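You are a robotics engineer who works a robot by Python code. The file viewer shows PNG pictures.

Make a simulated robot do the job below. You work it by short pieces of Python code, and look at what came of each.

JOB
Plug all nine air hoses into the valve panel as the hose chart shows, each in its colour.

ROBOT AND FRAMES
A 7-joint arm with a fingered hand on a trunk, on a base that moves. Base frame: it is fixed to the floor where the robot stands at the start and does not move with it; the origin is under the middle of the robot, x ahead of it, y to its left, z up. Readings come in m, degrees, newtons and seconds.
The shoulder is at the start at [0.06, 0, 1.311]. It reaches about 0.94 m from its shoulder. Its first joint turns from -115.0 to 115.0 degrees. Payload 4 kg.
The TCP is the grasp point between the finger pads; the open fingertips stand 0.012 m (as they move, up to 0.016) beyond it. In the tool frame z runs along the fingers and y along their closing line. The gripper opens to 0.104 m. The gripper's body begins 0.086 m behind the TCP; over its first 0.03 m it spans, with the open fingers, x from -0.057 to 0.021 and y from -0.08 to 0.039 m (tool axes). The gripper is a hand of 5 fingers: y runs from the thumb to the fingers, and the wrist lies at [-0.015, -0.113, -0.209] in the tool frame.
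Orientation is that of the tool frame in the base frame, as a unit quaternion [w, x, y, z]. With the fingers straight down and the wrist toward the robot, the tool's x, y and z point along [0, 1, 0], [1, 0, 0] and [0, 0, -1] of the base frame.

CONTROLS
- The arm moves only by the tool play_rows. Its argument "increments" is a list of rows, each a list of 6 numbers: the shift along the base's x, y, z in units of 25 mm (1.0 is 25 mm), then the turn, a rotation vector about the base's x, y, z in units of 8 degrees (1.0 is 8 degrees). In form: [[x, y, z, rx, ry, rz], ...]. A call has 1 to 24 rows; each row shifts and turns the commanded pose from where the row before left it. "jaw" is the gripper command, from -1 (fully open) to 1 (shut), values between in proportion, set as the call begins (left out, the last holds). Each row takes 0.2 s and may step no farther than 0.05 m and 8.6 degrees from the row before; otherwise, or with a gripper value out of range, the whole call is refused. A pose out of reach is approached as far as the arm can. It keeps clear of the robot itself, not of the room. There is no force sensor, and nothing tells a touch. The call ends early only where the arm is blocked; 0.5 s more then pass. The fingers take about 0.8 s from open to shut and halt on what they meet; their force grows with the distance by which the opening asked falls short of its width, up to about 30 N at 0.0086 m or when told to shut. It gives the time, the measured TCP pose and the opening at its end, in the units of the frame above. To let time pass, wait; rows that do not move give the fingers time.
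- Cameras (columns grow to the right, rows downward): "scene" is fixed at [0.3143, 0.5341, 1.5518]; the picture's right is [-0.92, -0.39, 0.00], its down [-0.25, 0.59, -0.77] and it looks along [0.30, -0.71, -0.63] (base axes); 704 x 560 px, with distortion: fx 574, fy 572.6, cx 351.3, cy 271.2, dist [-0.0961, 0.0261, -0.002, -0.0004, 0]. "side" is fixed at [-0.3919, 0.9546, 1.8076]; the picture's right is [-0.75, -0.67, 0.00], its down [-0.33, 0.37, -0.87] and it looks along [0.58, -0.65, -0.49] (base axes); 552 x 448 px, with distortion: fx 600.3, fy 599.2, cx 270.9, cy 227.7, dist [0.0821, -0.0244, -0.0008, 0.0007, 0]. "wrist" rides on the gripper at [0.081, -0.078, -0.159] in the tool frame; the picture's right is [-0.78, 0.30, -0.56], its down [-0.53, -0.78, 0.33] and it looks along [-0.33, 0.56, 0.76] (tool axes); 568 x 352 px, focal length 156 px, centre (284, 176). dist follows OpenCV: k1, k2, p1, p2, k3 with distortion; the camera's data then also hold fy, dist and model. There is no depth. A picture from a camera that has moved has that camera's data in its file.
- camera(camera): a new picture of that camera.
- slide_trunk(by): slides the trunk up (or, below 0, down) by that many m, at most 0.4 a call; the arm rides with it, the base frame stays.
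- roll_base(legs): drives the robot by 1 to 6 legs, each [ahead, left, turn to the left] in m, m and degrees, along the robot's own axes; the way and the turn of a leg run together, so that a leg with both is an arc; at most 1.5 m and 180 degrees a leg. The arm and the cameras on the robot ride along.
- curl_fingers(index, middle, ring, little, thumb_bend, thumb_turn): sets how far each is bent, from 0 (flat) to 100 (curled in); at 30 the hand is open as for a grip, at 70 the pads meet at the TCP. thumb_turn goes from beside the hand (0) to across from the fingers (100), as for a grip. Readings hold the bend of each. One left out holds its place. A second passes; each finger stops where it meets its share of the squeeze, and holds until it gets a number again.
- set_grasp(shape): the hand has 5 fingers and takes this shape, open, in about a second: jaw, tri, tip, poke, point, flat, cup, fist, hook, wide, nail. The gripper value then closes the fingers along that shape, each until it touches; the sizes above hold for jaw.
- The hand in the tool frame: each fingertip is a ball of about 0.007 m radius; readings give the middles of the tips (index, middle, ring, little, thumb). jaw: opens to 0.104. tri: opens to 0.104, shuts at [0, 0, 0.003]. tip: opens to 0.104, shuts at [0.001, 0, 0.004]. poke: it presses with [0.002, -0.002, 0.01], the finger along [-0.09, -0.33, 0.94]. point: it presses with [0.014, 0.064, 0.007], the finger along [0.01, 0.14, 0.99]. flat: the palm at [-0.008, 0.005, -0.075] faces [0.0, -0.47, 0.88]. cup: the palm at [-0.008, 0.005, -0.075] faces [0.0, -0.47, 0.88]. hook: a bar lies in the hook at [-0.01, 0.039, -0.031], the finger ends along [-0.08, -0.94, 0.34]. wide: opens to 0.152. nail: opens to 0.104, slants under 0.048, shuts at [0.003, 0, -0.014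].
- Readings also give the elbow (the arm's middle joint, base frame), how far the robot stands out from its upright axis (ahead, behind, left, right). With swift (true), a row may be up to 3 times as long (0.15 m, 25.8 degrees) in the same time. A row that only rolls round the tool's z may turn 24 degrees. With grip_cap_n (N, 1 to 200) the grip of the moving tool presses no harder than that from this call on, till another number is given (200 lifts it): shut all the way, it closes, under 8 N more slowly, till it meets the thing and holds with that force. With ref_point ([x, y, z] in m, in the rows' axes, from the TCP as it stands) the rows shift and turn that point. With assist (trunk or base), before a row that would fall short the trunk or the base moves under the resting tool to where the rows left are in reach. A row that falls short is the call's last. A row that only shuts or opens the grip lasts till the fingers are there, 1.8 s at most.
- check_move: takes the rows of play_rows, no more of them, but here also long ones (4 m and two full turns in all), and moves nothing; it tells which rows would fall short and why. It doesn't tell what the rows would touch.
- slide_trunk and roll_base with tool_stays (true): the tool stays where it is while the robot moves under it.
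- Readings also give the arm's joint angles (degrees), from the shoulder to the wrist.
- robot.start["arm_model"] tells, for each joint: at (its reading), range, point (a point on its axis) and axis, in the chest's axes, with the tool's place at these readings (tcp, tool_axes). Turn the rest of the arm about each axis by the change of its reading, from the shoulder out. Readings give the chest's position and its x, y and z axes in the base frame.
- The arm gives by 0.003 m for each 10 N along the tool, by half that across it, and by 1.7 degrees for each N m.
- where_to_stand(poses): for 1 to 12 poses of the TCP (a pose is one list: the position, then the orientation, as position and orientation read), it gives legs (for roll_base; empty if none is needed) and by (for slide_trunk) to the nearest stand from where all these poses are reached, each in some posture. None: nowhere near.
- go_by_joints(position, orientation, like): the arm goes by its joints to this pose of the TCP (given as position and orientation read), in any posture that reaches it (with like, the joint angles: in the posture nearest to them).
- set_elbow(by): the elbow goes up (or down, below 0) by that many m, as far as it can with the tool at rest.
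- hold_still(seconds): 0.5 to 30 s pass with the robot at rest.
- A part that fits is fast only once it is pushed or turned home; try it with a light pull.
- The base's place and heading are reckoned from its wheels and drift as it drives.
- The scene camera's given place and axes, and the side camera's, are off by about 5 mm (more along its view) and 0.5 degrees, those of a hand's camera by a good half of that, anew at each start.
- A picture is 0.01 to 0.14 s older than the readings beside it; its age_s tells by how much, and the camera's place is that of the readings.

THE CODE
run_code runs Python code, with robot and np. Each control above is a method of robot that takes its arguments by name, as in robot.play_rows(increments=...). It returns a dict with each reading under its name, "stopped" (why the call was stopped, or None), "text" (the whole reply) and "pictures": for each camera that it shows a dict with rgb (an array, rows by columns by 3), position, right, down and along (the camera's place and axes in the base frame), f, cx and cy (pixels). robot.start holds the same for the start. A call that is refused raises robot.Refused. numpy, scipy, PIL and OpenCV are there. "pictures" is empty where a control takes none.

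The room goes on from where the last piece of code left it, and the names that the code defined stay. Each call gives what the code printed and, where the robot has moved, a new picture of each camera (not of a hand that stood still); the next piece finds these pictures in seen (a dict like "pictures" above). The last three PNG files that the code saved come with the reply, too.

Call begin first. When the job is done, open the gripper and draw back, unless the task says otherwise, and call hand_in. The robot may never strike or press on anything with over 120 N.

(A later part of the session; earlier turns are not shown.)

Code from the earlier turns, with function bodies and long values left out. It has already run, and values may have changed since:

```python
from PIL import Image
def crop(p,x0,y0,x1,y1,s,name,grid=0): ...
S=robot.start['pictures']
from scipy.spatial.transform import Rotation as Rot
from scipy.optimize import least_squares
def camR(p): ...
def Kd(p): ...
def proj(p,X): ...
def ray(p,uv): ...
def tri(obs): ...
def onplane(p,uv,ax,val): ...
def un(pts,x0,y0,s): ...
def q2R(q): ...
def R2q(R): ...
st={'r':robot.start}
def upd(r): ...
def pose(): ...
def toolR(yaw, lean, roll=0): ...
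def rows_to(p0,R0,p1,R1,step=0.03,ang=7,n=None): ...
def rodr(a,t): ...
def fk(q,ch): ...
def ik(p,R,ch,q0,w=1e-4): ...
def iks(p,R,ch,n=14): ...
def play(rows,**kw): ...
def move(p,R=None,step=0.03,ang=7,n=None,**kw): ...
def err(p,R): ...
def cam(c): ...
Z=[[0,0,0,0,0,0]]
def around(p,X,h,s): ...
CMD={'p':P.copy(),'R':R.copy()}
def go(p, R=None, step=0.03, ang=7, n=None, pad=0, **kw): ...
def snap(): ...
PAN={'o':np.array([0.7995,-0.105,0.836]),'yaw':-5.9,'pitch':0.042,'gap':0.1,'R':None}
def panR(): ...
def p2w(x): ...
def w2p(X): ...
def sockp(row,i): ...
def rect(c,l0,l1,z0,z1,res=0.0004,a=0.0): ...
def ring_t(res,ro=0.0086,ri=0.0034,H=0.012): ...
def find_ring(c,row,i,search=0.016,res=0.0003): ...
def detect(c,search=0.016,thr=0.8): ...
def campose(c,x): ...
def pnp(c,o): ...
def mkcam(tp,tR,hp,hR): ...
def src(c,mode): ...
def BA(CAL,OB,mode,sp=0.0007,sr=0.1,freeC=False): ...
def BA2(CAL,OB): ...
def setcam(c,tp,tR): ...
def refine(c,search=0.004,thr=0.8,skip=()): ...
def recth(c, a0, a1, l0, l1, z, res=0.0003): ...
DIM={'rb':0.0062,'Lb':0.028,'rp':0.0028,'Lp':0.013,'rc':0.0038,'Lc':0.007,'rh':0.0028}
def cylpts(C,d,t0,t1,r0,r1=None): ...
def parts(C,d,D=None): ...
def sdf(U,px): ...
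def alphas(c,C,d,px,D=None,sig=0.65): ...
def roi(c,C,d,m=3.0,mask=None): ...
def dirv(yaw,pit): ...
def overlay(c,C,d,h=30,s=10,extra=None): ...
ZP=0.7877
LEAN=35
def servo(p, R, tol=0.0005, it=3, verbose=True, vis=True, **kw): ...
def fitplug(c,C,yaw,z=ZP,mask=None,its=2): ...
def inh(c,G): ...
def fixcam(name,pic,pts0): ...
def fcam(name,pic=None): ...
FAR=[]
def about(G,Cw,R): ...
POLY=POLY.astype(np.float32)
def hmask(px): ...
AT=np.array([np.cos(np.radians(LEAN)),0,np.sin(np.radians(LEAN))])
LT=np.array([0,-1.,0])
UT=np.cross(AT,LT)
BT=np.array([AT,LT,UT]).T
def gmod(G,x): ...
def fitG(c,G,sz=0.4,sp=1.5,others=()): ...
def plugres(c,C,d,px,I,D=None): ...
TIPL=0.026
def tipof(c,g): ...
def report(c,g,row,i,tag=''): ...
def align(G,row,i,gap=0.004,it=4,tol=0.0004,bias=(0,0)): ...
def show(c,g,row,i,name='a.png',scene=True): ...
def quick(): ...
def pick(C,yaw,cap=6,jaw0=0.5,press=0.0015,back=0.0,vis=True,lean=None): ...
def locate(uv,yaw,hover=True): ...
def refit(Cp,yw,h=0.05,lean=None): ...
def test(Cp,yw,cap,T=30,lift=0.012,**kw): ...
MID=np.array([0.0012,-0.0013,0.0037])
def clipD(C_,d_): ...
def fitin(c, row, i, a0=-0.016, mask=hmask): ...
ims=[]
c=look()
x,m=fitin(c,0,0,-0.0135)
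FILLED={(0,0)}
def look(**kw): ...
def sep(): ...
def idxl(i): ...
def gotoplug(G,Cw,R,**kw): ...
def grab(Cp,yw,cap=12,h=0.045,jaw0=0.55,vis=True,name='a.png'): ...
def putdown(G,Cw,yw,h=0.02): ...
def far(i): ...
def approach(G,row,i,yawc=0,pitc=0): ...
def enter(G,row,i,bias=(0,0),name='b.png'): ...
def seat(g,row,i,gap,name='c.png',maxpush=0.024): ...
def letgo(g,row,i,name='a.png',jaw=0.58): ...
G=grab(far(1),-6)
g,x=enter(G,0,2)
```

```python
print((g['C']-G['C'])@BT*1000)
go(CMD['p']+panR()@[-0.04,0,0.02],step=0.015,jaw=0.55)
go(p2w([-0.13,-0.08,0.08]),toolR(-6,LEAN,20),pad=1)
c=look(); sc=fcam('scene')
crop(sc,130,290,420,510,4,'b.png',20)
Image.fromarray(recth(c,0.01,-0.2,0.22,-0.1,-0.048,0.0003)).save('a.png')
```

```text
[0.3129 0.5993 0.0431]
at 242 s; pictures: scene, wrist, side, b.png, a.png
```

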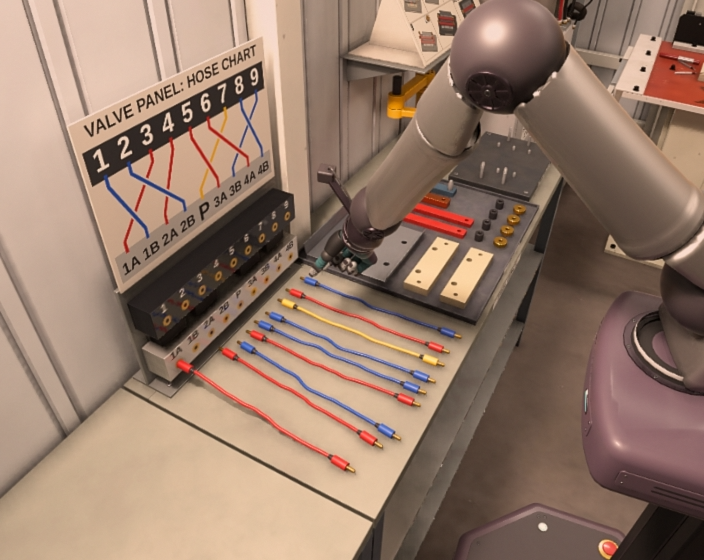

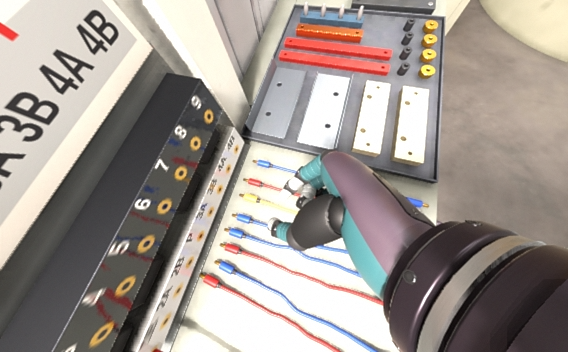

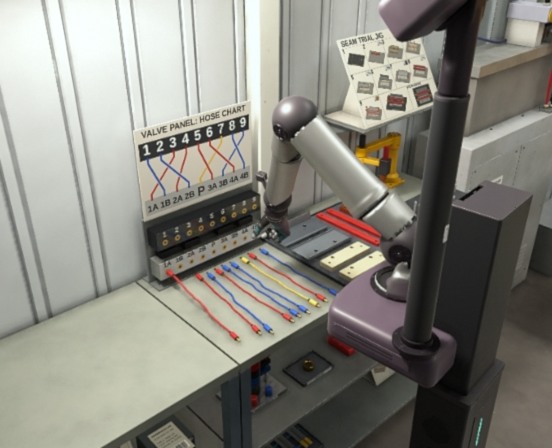

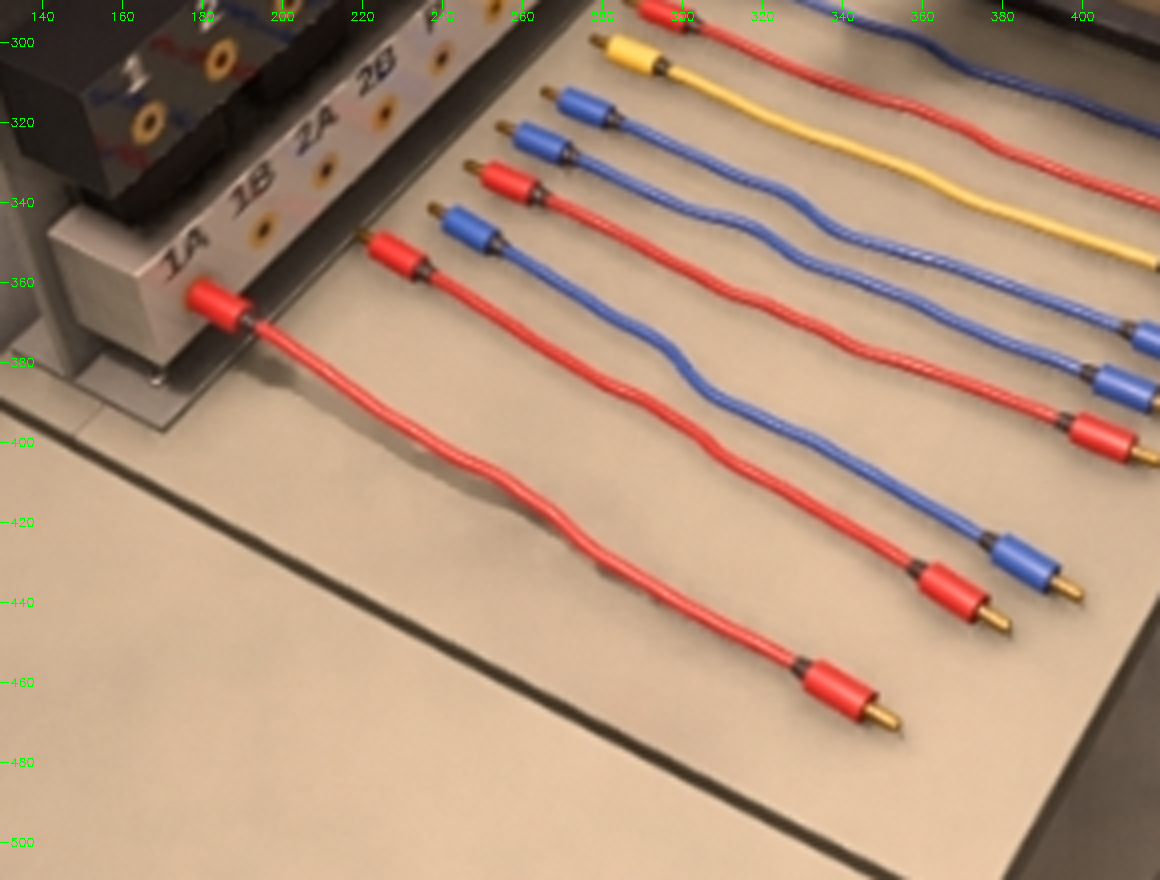

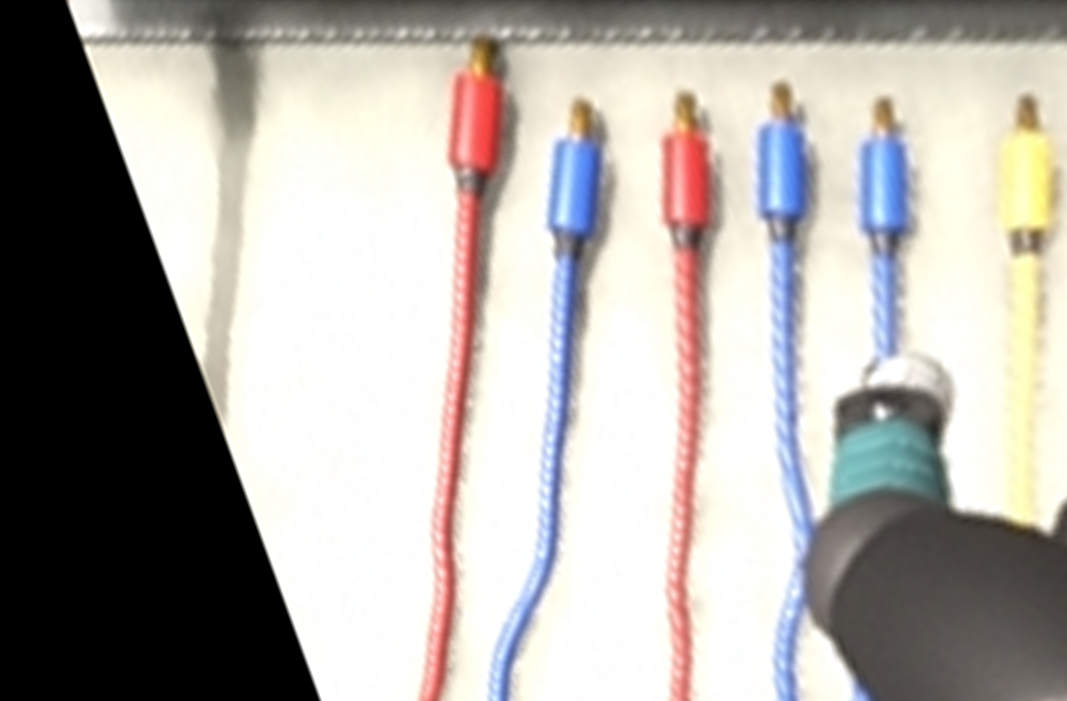

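```python
b=fitplug(c,p2w([-0.027,0.0775,-0.048]),-10); print(b,w2p(b[0]))
H2=fitplug(c,p2w([-0.046,0.0475,-0.048]),-11); print(H2,w2p(H2[0]))
go(p2w([-0.07,0.08,0.03]),toolR(-8,LEAN))
G=grab(b[0],b[1],jaw0=0.6)
putdown(G,p2w([-0.064,idxl(1.6),0]),-6,h=0.014)
go(CMD['p']+[-0.02,0,0.02],toolR(-6,25))
r=upd(robot.set_grasp(shape='nail')); r=play(Z*3,jaw=0.52); print(r['grip_width'],r['fingertips'],r['bend'])
c=look(); b=fitplug(c,p2w([-0.064,idxl(1.6),-0.048]),-6); print(b,w2p(b[0]))
Image.fromarray(overlay(c,b[0],dirv(b[1],0),h=50,s=8)).save('b.png')
```

```text
(array([ 0.7877, -0.0261,  0.7877]), np.float64(-10.210057222611667), np.float64(1.5981717566507307)) [-0.0285  0.0772 -0.0483]
(array([ 0.7661, -0.0535,  0.7877]), np.float64(-11.216665621894865), np.float64(1.437087605455815)) [-0.047   0.0477 -0.0483]
 refit [-0.  -0.3  0. ] -1.0 1.28
 pick err [ 0.1 -1.3 -0.5]
 at bench: mid-plug mm [-0.5 -0.2  2.7] cmd-est [-0.6 -0.1 -2.5]
 closed gw 0.0092 [0.0012 0.0095 0.0038] [ 0.0013 -0.0134  0.0032] plug-mid (f,l,u) [ 0.5  0.1 -2.2]
 lifted: sep 0.024 in-hand change [-0.4 -0.2  0.   1.7  0.2]
0.0246 [[0.0014, 0.0186, -0.0138], [-0.009, -0.0038, -0.0463], [-0.025, -0.0067, -0.0547], [-0.036, -0.0083, -0.0619], [0.0014, -0.0205, -0.0152]] [71.0, 93.0, 95.0, 96.0, 50.0, 100.0]
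(array([ 0.7542, -0.0011,  0.7877]), np.float64(-6.767704026049628), np.float64(1.1179867614936736)) [-0.0644  0.0986 -0.0483]
at 261 s; pictures: scene, wrist, side, a.png, b.png
```

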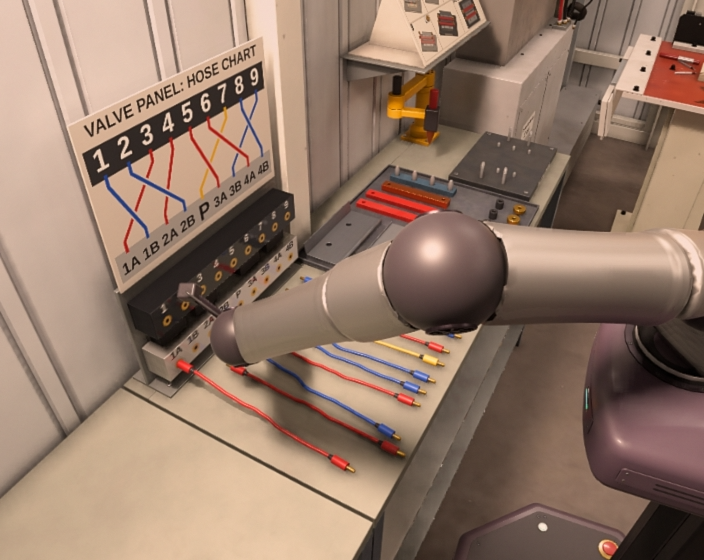

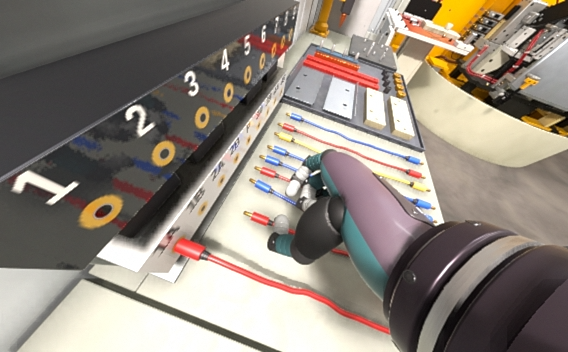

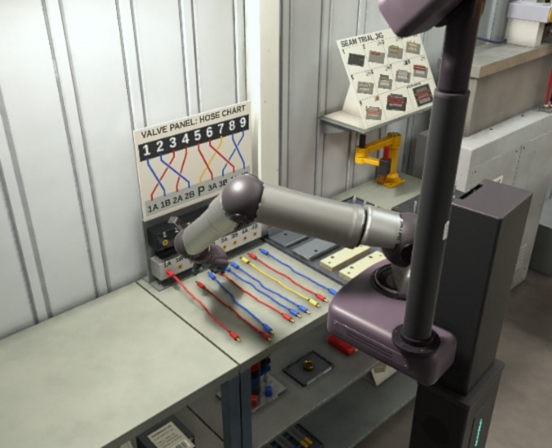

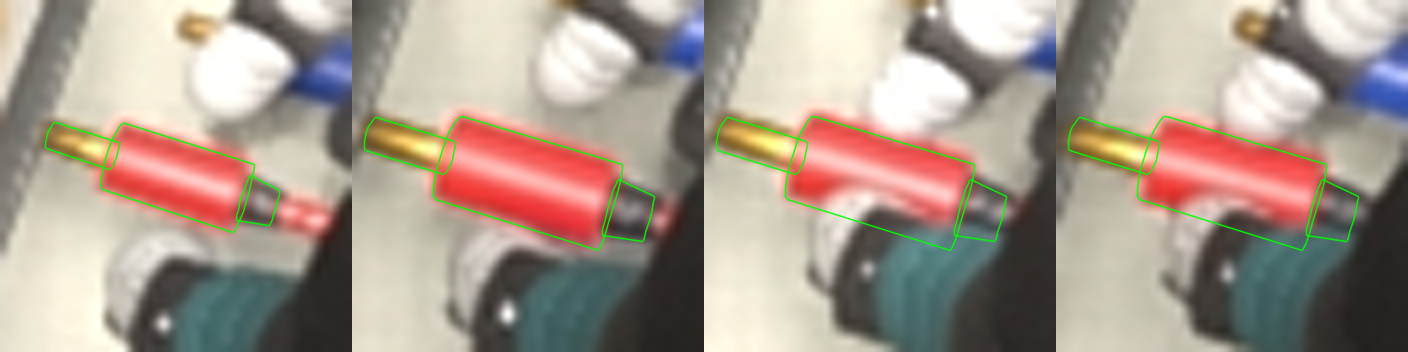

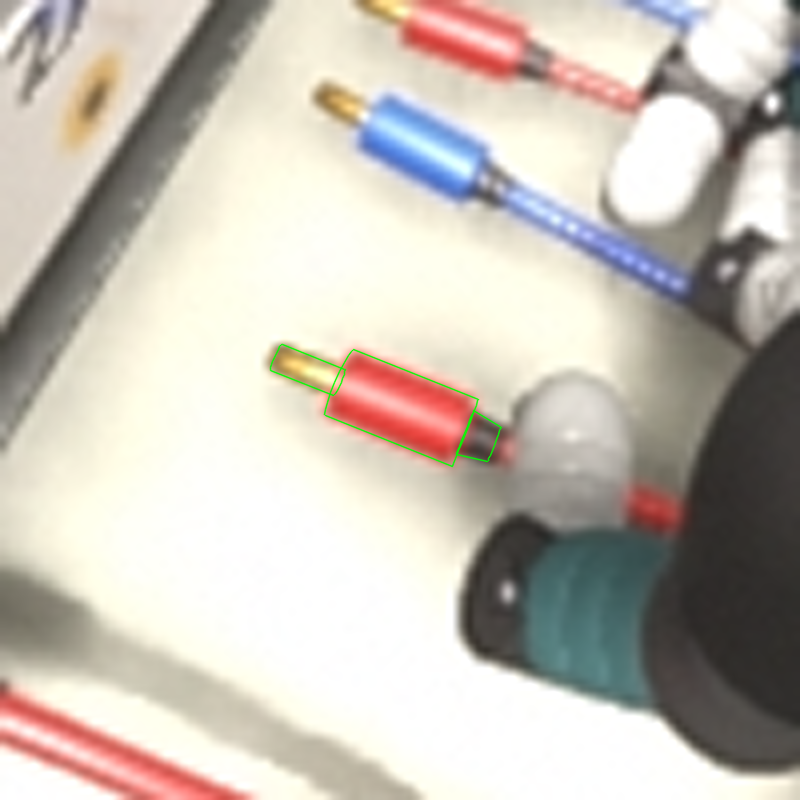

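```python
MIDT=MID.copy(); MIDN=np.array([0.002,-0.0005,-0.0145]); POLYT=POLY.copy()
def setmode(lean,mid,poly):
    global LEAN,MID,POLY,AT,UT,BT
    LEAN=lean;MID=mid;POLY=np.array(poly,np.float32)
    AT=np.array([np.cos(np.radians(LEAN)),0,np.sin(np.radians(LEAN))]); UT=np.cross(AT,LT); BT=np.array([AT,LT,UT]).T
POLYN=[(296,230),(298,212),(304,200),(330,190),(330,260),(262,260),(266,226)]
setmode(25,MIDN,POLYN)
G,c0,c1=pick(b[0],b[1],cap=8,press=0.0,jaw0=0.52)
go(CMD['p']+[0,0,0.015],step=0.005,pad=1); c2=look(); print(c2['tips'][[0,4]].ravel())
print(proj(c2,inh(c2,G)[0]))
Image.fromarray(np.hstack([overlay(k,*inh(k,G),h=30,s=8) for k in (c0,c1,c2)])).save('a.png')
```

```text
pick err [0.6 0.4 1.5]
 at bench: mid-plug mm [-0.9  0.3  1.9] cmd-est [ 0.6  0.9 -2. ]
 closed gw 0.0088 [ 0.003   0.0099 -0.0144] [ 0.002  -0.0132 -0.0157] plug-mid (f,l,u) [ 0.7 -1.4 -2.5]
[ 0.003   0.0099 -0.0144  0.002  -0.0132 -0.0157]
[[285.4224 205.638 ]]
at 268 s; pictures: scene, wrist, side, a.png
```

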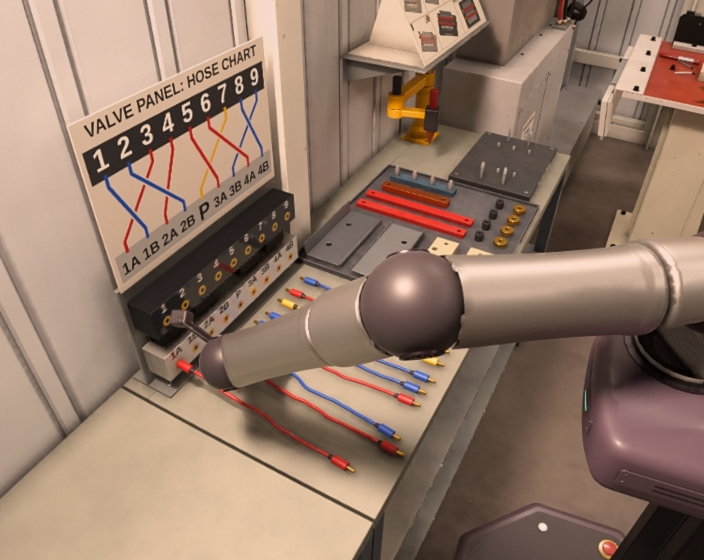

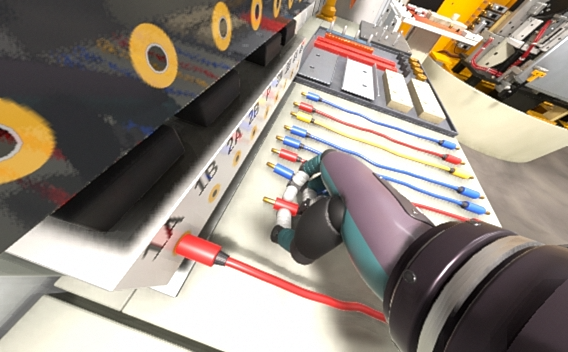

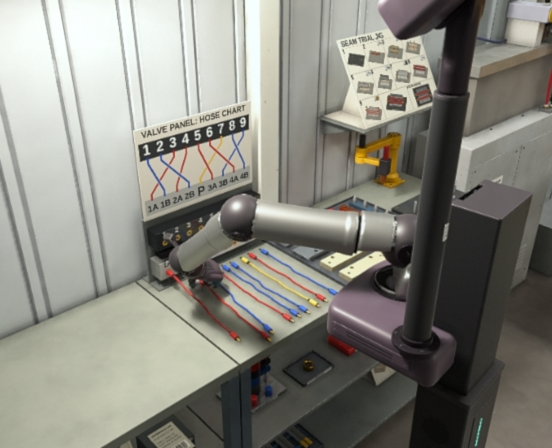

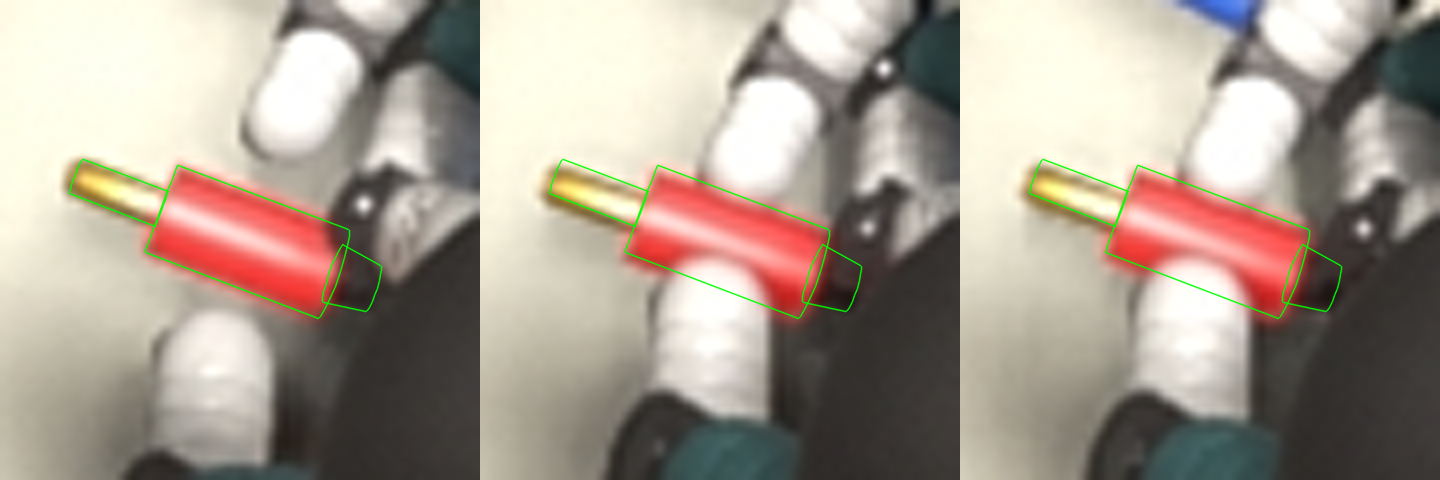

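```python
POLYN=(np.array([(160,300),(180,262),(225,248),(275,268),(292,320),(345,330),(345,170),(480,170),(480,480),(130,480)])+0.5)/8-0.5+np.array([285-30,206-30])
setmode(25,MIDN,POLYN)
Cw=inh(c2,G)[0]; L=[c2]; t0=st['r']['t']; c2['t']=0
for k,(dx,o) in enumerate([((-0.005,0.01,0.005),(-6,25,0)),((0,-0.005,0.0),(4,25,0)),((-0.005,0.005,0.01),(-6,25,0)),((0,0,0.012),(-6,25,25)),((-0.005,0.005,0.008),(-6,25,25)),((0,0,0.012),(-6,25,25)),((0,0,0.005),(-6,25,0))]):
    for j in range(2):
        gotoplug(G,Cw+dx+[0,0,0.004],toolR(*o),n=6); gotoplug(G,Cw+dx,toolR(*o),n=4)
    q=quick(); q['t']=st['r']['t']-t0; L.append(q)
    if sep()<0.016: break
for k in L: print(round(k['t'],1),np.round(fitG(k,G)[1],1),np.round(k['tips'][0]*1000,1),np.round(k['tips'][4]*1000,1))
ims=[overlay(k,*inh(k,G),h=22,s=8) for k in L]; ims+= [ims[0]*0]*(8-len(ims))
Image.fromarray(np.vstack([np.hstack(ims[:4]),np.hstack(ims[4:])])).save('a.png')
```

```text
0 [ 0.4  0.5 -0.1  1.6  0.4] [  3.    9.9 -14.4] [  2.  -13.2 -15.7]
5.4 [ 0.6  0.5 -0.1  2.   0.5] [  3.    9.9 -14.4] [  2.  -13.2 -15.7]
10.6 [ 0.2  0.7 -0.   3.6  0.6] [  3.    9.9 -14.4] [  0.9 -13.3 -15.3]
16.2 [ 0.4  1.  -0.1  4.   0.6] [  3.    9.9 -14.4] [  1.6 -13.2 -14.9]
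21.6 [ 1.   1.6 -0.  -0.8  1.6] [  3.    9.9 -14.4] [  2.7 -13.6 -14.5]
27.4 [ 0.2  1.4 -0.1  2.7  1.7] [  3.3   9.6 -13.6] [  1.5 -12.9 -16.5]
32.9 [ 0.6  1.7 -0.   0.7  0.8] [  3.1   9.6 -14.6] [  1.5 -12.9 -16.5]
38.7 [ 0.7  1.5 -0.1  2.   1.3] [  3.1   9.6 -14.6] [  2.2 -13.8 -14.8]
at 307 s; pictures: scene, wrist, side, a.png
```

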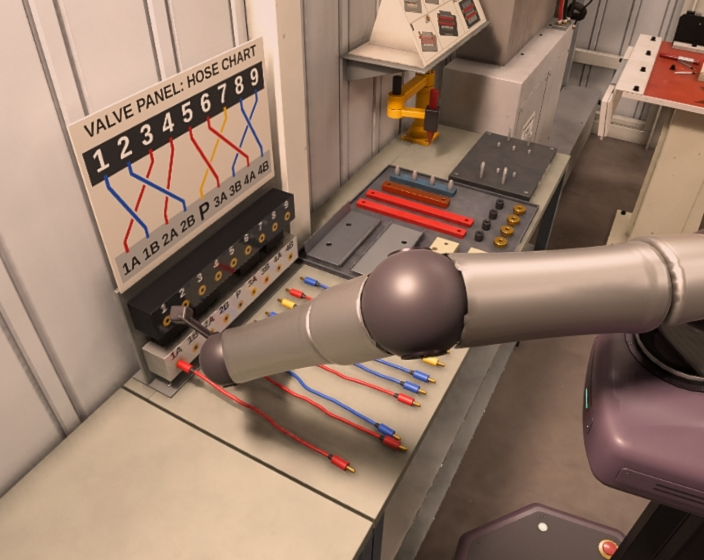

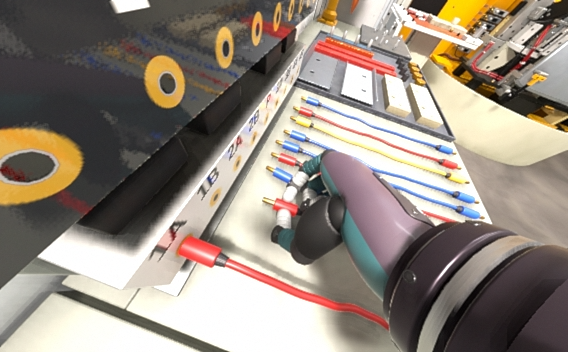

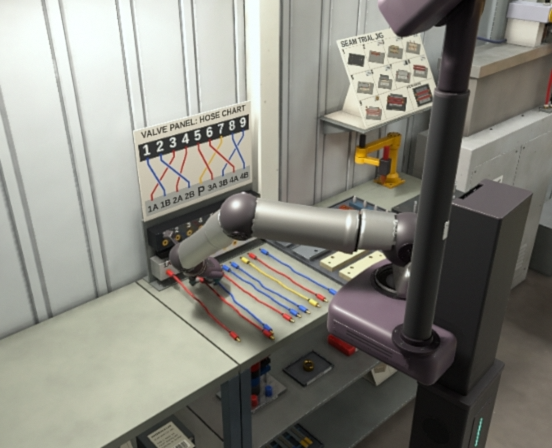

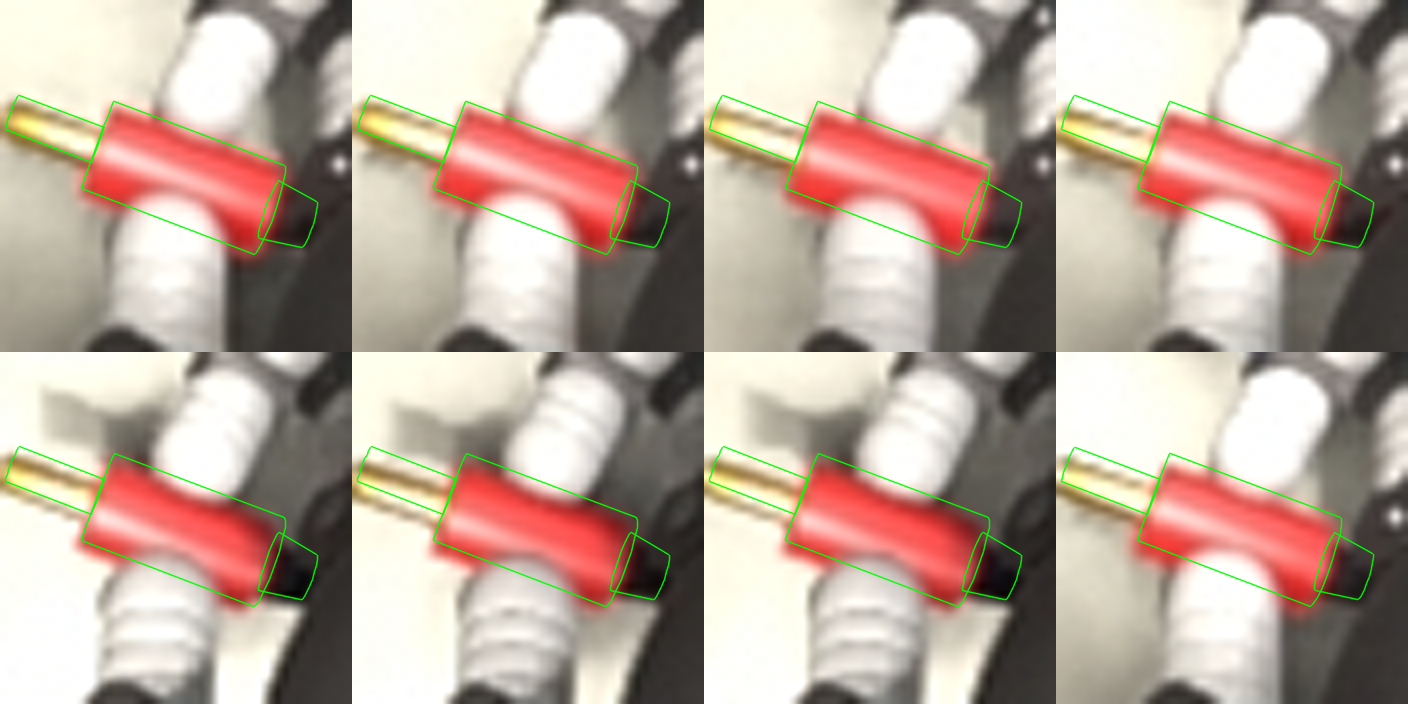

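```python
s0=fcam('scene',S['scene']); d0_=fcam('side',S['side'])
for nm,a,b_ in [('chart BL',(120.6,292.8),(143.5,220.8)),('chart TL',(67.4,126),(132,130)),('chart TR',(262.4,36),(250,99)),('blk top front L',(149.6,313.2),(155.2,233.6)),('blk top back L',(127.2,304),(146.4,228.6))]:
    X,e=tri([(s0,np.array(a)),(d0_,np.array(b_))]); print(nm,w2p(X),e)
print('chart BL on l=0.2 / top of block', w2p(onplane(s0,np.array([127.2,304]),2,0.971)))
G1,_=fitG(L[-1],G)
gotoplug(G,Cw+[0,0,0.03],toolR(-6.1,25,0),step=0.01)
gotoplug(G,p2w(sockp(0,2)+[-0.045,0,0]),toolR(-6.1,25,35),step=0.012,ang=6,pad=1); print(st['r']['joint angles'])
c=look(); g,x=fitG(c,G); print(x); report(c,g,0,2)
sc=fcam('scene')
Image.fromarray(np.hstack([overlay(c,*inh(c,g),h=24,s=10),overlay(sc,*inh(c,g),h=24,s=10),overlay(fcam('side'),*inh(c,g),h=24,s=10)])).save('a.png')
```

```text
chart BL [0.0421 0.2037 0.1657] [array([-0.2,  0.2]), array([ 0.1, -0.1])]
chart TL [0.0203 0.2173 0.4424] [array([ 0.1, -0.3]), array([-0.1,  0.1])]
chart TR [ 0.0466 -0.199   0.4305] [array([-0.2, -1.2]), array([0. , 0.7])]
blk top front L [-0.0043  0.1979  0.1414] [array([-0.1,  0.1]), array([ 0., -0.])]
blk top back L [0.0458 0.196  0.1358] [array([ 0.1, -0. ]), array([-0.,  0.])]
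chart BL on l=0.2 / top of block [0.0466 0.1955 0.135 ]
[-8.4, 67.3, -9.7, 72.5, 0.6, 21.8, 116.6]
[ 0.6074  1.461  -0.049   1.2366  0.5912]
 tip(a,l,z)mm [-19.1  -0.1   4.6] yaw,pitch [0.4 1.1] cmd-est [ 0.6  1.6 -3.3] gw 0.0074 n 10
at 310 s; pictures: scene, wrist, side, a.png
```

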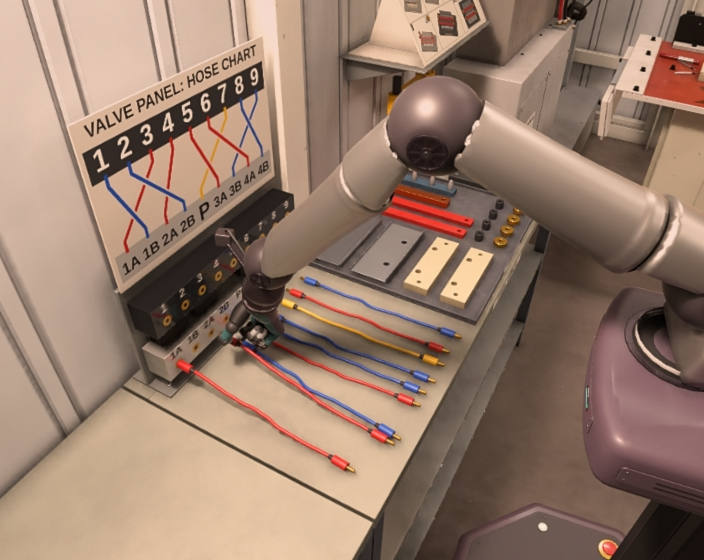

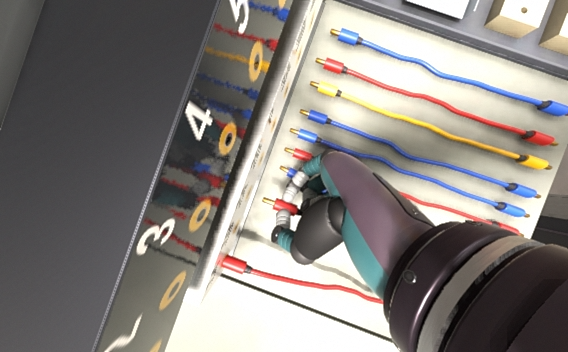

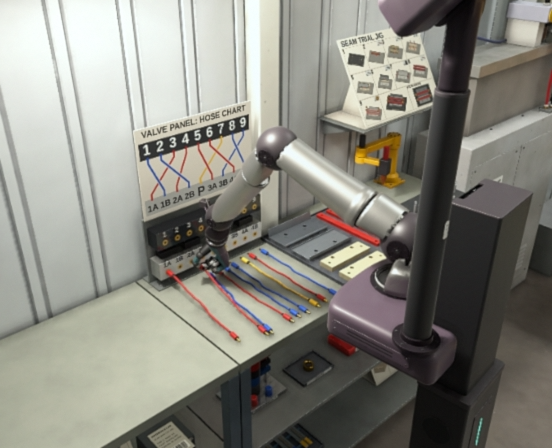

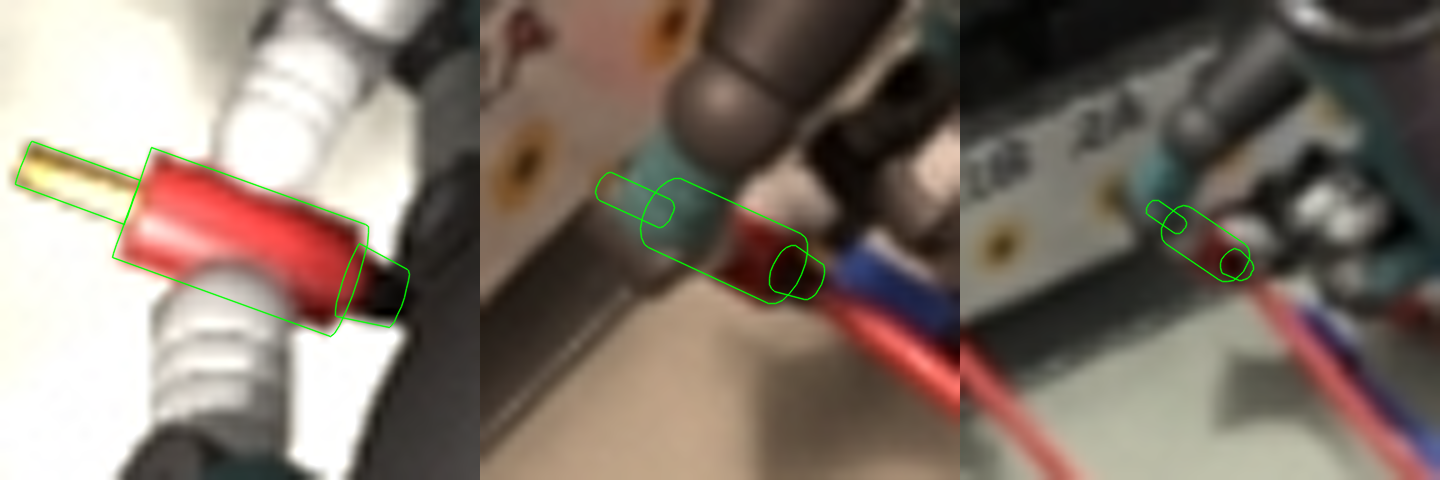

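```python
gotoplug(G,p2w(sockp(0,2)+[-0.06,0.005,0.0]),toolR(34,25,35),step=0.012,ang=6,pad=1); print(st['r']['joint angles'])
c=look(); g,x=fitG(c,G); print(x); report(c,g,0,2)
sc=fcam('scene'); sd=fcam('side')
Image.fromarray(np.hstack([overlay(c,*inh(c,g),h=24,s=10),overlay(sc,*inh(c,g),h=24,s=10),overlay(sd,*inh(c,g),h=24,s=10)])).save('a.png')
```

```text
[13.5, 68.8, 17.2, 71.2, -14.5, 23.2, 73.5]
[ 0.1464  1.7711 -0.121  -1.721   0.22  ]
 tip(a,l,z)mm [-41.8  21.9   3.4] yaw,pitch [38.5 -0.8] cmd-est [ 1.2  0.6 -2.9] gw 0.0073 n 9
at 312 s; pictures: scene, wrist, side, a.png
```

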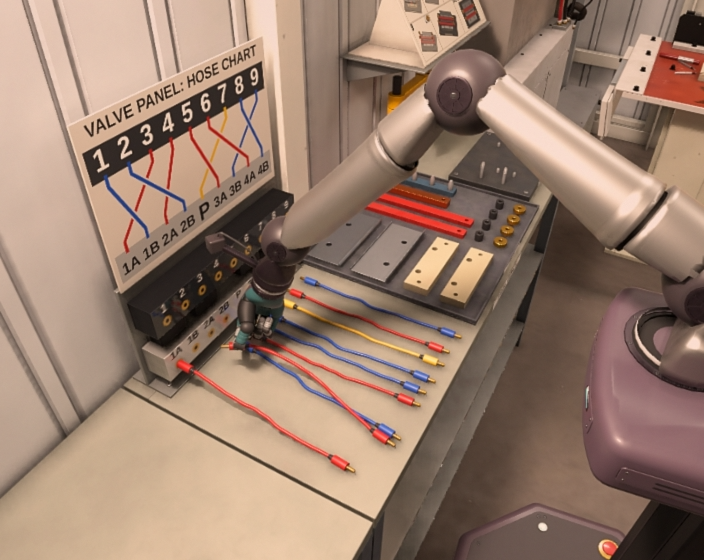

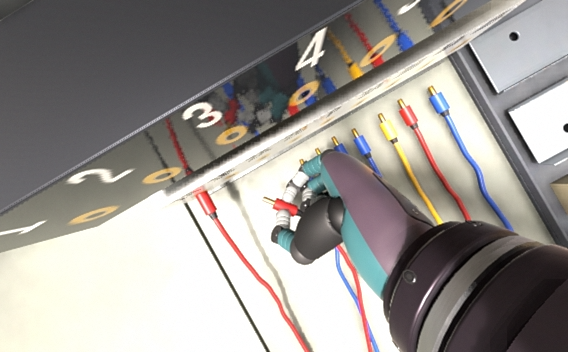

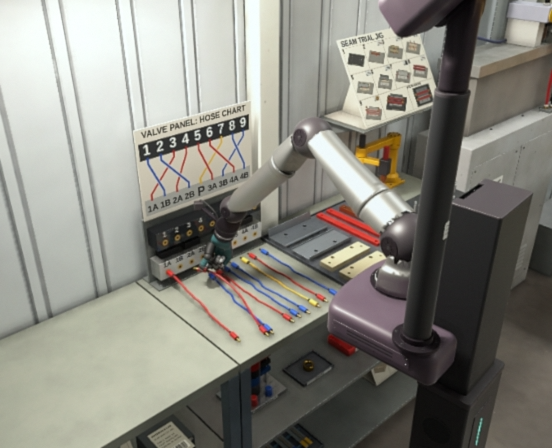

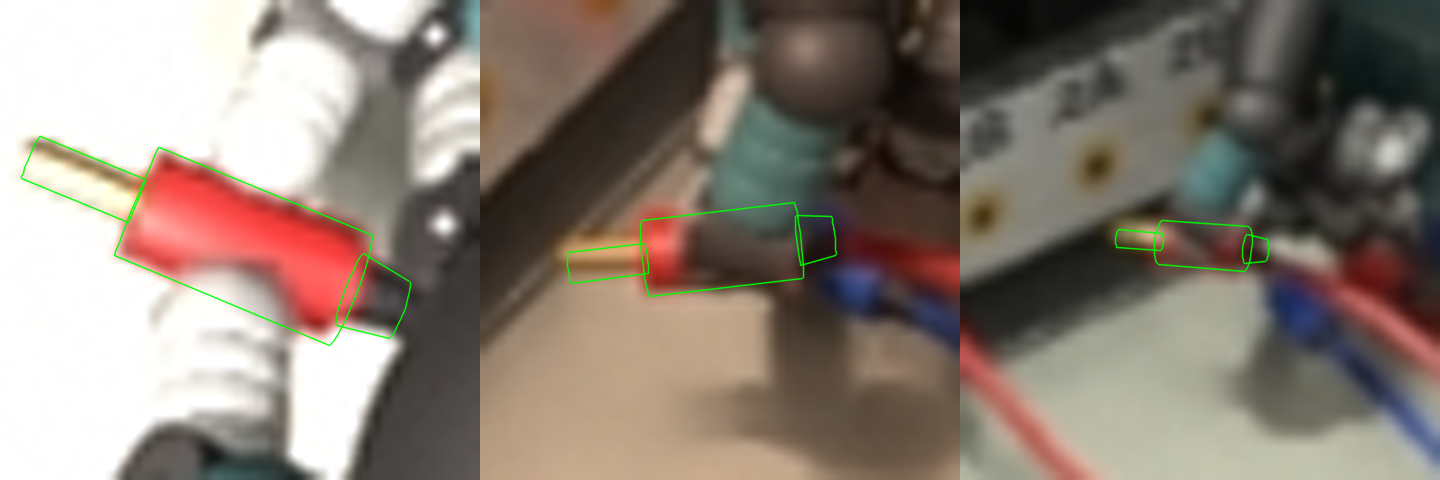

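```python
def frontmask(cam_,C_,d_,t0=0.008):
    u0,u1=proj(cam_,np.array([C_+d_*t0,C_+d_*0.026])); t=(u1-u0)/np.linalg.norm(u1-u0)
    return lambda px:(px-u0)@t>0
def shiftcam(c,du): d=dict(c); d['cx']=c['cx']+du[0]; d['cy']=c['cy']+du[1]; return d
def pxbias(cam_,C_,d_,mask=None,D=None):
    ro=roi(cam_,C_,d_,m=2.5,mask=mask)
    return least_squares(lambda x:plugres(shiftcam(cam_,x),C_,d_,*ro,D),[0.01,0.01],loss='soft_l1').x
for i in range(8):
    print(i,pxbias(s0,far(i),dirv(-6,0)),pxbias(s0,far(i),dirv(-6,0),frontmask(s0,far(i),dirv(-6,0))),pxbias(d0_,far(i),dirv(-6,0)))
C1=p2w(sockp(0,0)+[-0.013,0,0]); d1=dirv(PAN['yaw'],0)
print('1A',pxbias(sc,C1,d1,D=dict(DIM,Lp=0.0002)),pxbias(sd,C1,d1,D=dict(DIM,Lp=0.0002)))
print('held',pxbias(sc,*inh(c,g),frontmask(sc,*inh(c,g))),pxbias(sd,*inh(c,g),frontmask(sd,*inh(c,g))))
```

```text
0 [ 0.3478 -0.2547] [-0.3728 -0.6152] [ 0.0489 -0.16  ]
1 [ 0.2313 -0.2638] [-0.3585 -0.6087] [ 0.1004 -0.1244]
2 [ 0.2745 -0.2141] [-0.1758 -0.4388] [ 0.0365 -0.213 ]
3 [ 0.3578 -0.2802] [-0.3211 -0.5874] [ 0.0629 -0.246 ]
4 [ 0.3806 -0.286 ] [-0.1219 -0.4933] [ 0.1005 -0.2501]
5 [ 0.3372 -0.1559] [-0.1504 -0.3708] [ 0.0578 -0.167 ]
6 [ 0.4477 -0.1444] [-0.25   -0.4754] [ 0.1771 -0.0916]
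7 [ 0.3917 -0.2041] [-0.3652 -0.5246] [-0.0888 -0.2028]
1A [0.2648 0.0156] [0.051  0.0129]
held [-0.2659 -0.9536] [-0.3551 -0.4135]
at 312 s; pictures: none, as the robot has not moved
```

```python
def fit2(c,sc,G,sz=1.5,sp=4,t0=0.008,ws=0.35):
    scb=shiftcam(sc,(0.1,-0.25)); x=np.zeros(5)
    for it in range(3):
        m=inh(c,gmod(G,x)); ro=roi(c,*m,m=2.5,mask=hmask); r2=roi(scb,*m,m=2.5,mask=frontmask(scb,*m,t0) if t0 is not None else None)
        f=lambda x:np.r_[plugres(c,*inh(c,gmod(G,x)),*ro)*0.25,plugres(scb,*inh(c,gmod(G,x)),*r2)*ws,x[2]/sz,x[4]/sp]
        x=least_squares(f,x,loss='soft_l1',f_scale=0.5,max_nfev=20,x_scale=[1,1,1,4,4]).x
    return gmod(G,x),x
def fitG(c,G,sz=0.4,sp=1.5):
    # the two directions along the line of sight are held at the prior
    x=np.zeros(3); full=lambda x:np.array([x[0],x[1],0,x[2],0])
    for it in range(2):
        ro=roi(c,*inh(c,gmod(G,full(x))),m=2.5,mask=hmask)
        x=least_squares(lambda x:plugres(c,*inh(c,gmod(G,full(x))),*ro)*0.25,x,loss='soft_l1',f_scale=0.5,max_nfev=20,x_scale=[1,1,4]).x
    return gmod(G,full(x)),full(x)
G2,x=fit2(c,sc,G); print(x)
Image.fromarray(np.hstack([overlay(c,*inh(c,G2),h=24,s=10),overlay(shiftcam(sc,(0.1,-0.25)),*inh(c,G2),h=24,s=10),overlay(sd,*inh(c,G2),h=24,s=10)])).save('a.png')
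def straighten(g,roll,k=1.0):
    R=toolR(PAN['yaw'],LEAN,roll); d=R@g['d']; a=panR()[:,0]; ax=np.cross(d,a)
    return Rot.from_rotvec(ax/max(np.linalg.norm(ax),1e-9)*np.arcsin(np.linalg.norm(ax))*k).as_matrix()@R
def align(G,row,i,gap=0.004,it=4,tol=0.0006,bias=(0,0)):
    for k in range(it+1):
        c=look(); g,x=fitG(c,G); t=report(c,g,row,i,'align')
        e=np.array([-gap,bias[0],bias[1]])-t
        if (np.abs(e[1:]).max()<tol and abs(e[0])<0.0015) or k==it or sep()<0.016: return c,g
        tg=CMD['p']+panR()@e
        rows=rows_to(CMD['p'],CMD['R'],tg-panR()@[0.007,0,0],CMD['R'],step=0.006)+Z+rows_to(tg-panR()@[0.007,0,0],CMD['R'],tg,CMD['R'],step=0.0035)+Z
        r=play(rows); CMD['p']=tg
        if r.get('stopped'): CMD['p'],CMD['R']=pose()
R=straighten(G2,20)
gotoplug(G2,p2w(sockp(0,2)+[-0.05,0,0]),R,step=0.012,ang=6)
gotoplug(G2,p2w(sockp(0,2)+[-0.034,0,0]),R,step=0.006,pad=1)
c,g=align(G2,0,2); print(st['r']['joint angles'])
show(c,g,0,2,'b.png',False);
```

```text
[ 0.3406  2.0286  0.4745 -0.4744  3.5125]
align tip(a,l,z)mm [-9.8 -1.3  1.6] yaw,pitch [-2.  -0.9] cmd-est [ 1.9  1.  -1.8] gw 0.0073 n 0
align tip(a,l,z)mm [-4.4 -0.6  0.7] yaw,pitch [-2.2 -1. ] cmd-est [ 2.3  1.7 -2.5] gw 0.0073 n 0
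align tip(a,l,z)mm [-3.6  1.4 -0.8] yaw,pitch [-2.3 -1. ] cmd-est [ 2.   0.3 -1.7] gw 0.0073 n 0
align tip(a,l,z)mm [-3.6 -0.7  0. ] yaw,pitch [-2.3 -1. ] cmd-est [ 1.6  0.9 -1.8] gw 0.0073 n 0
align tip(a,l,z)mm [-4.1  0.5 -0.2] yaw,pitch [-2.3 -1. ] cmd-est [ 1.7  0.4 -1.6] gw 0.0073 n 0
[-17.7, 73.2, -19.9, 62.5, -7.8, 34.5, 125.4]
at 324 s; pictures: scene, wrist, side, a.png, b.png
```

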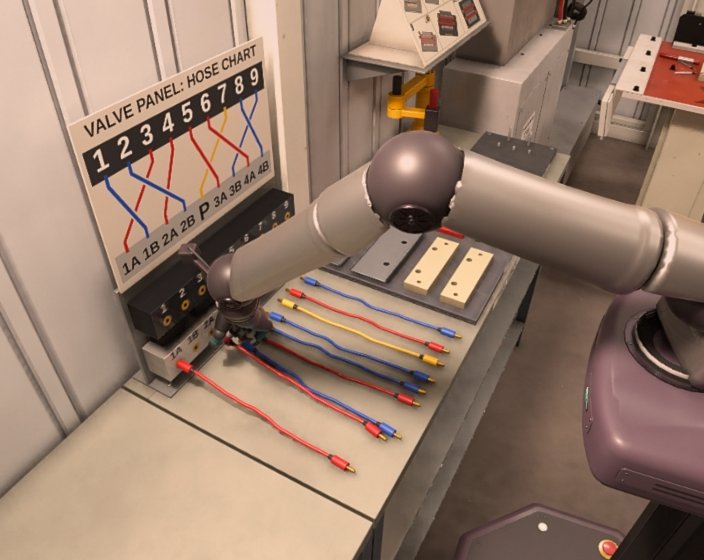

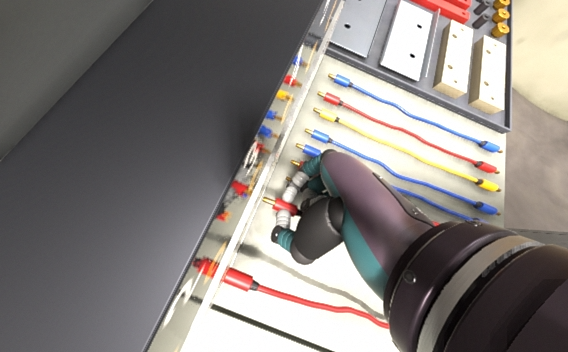

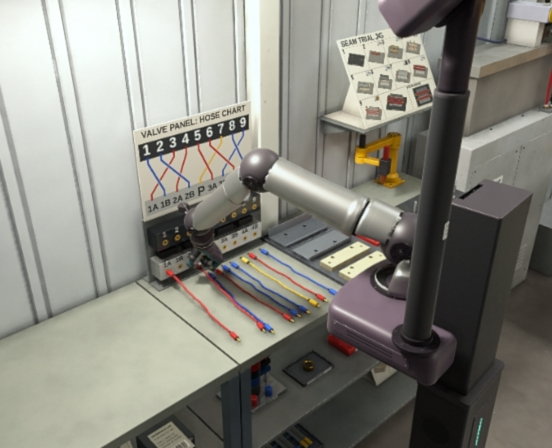

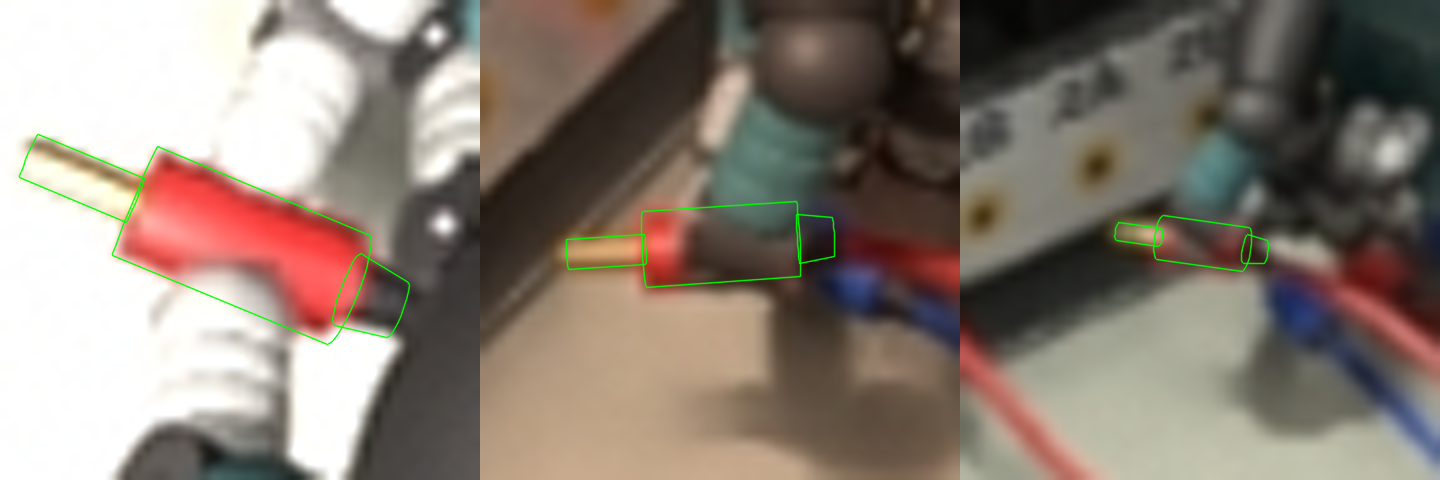

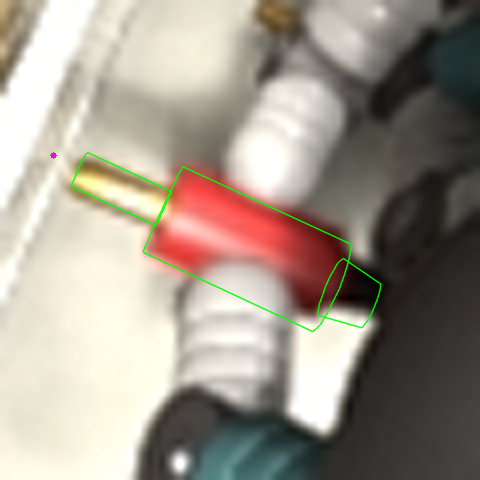

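```python
def turn_about_tip(g,rv_panel):
    Rn=Rot.from_rotvec(panR()@np.radians(rv_panel)).as_matrix()@CMD['R']; tt=g['C']+g['d']*TIPL
    go(CMD['p']+CMD['R']@tt-Rn@tt,Rn,ang=3)
turn_about_tip(g,[0,-3,0])
def enter(G,row,i,bias=(0,0),name='b.png',it=3):
    c,g=align(G,row,i,gap=0.0035,it=it,tol=0.0007,bias=bias)
    ims=[show(c,g,row,i,None,False)]
    print('   lens at',np.round(w2p(c['position']),3))
    go(CMD['p']+panR()@[0.0085,0,0],step=0.003,pad=1)
    c=look(); t=report(c,g,row,i,'entered'); x,m=fitin(c,row,i,-0.026+t[0]); print('   gap,lat,yaw',np.round(x,1),'sep',round(sep(),4))
    ims.append(show(c,g,row,i,None,False)); Image.fromarray(np.hstack(ims)).save(name)
    return g,x
g,x=enter(G2,0,2)
```

```text
align tip(a,l,z)mm [-4.4  2.  -0.6] yaw,pitch [-1.5  2.2] cmd-est [ 1.7 -0.9 -1.1] gw 0.0073 n 2
align tip(a,l,z)mm [-4.3 -0.5  0.9] yaw,pitch [-1.6  2.2] cmd-est [ 2.5 -0.5 -2. ] gw 0.0073 n 2
align tip(a,l,z)mm [-4.3 -0.1 -0.5] yaw,pitch [-1.5  2.2] cmd-est [ 3.3 -0.4 -1.5] gw 0.0073 n 2
   lens at [-0.02   0.096  0.177]
entered tip(a,l,z)mm [ 4.3 -1.6 -0.3] yaw,pitch [-1.7  2.1] cmd-est [ 3.2  1.  -1.8] gw 0.0073 n 0
   gap,lat,yaw [10.1 -1.6 -2.7] sep 0.0232
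at 330 s; pictures: scene, wrist, side, b.png
```

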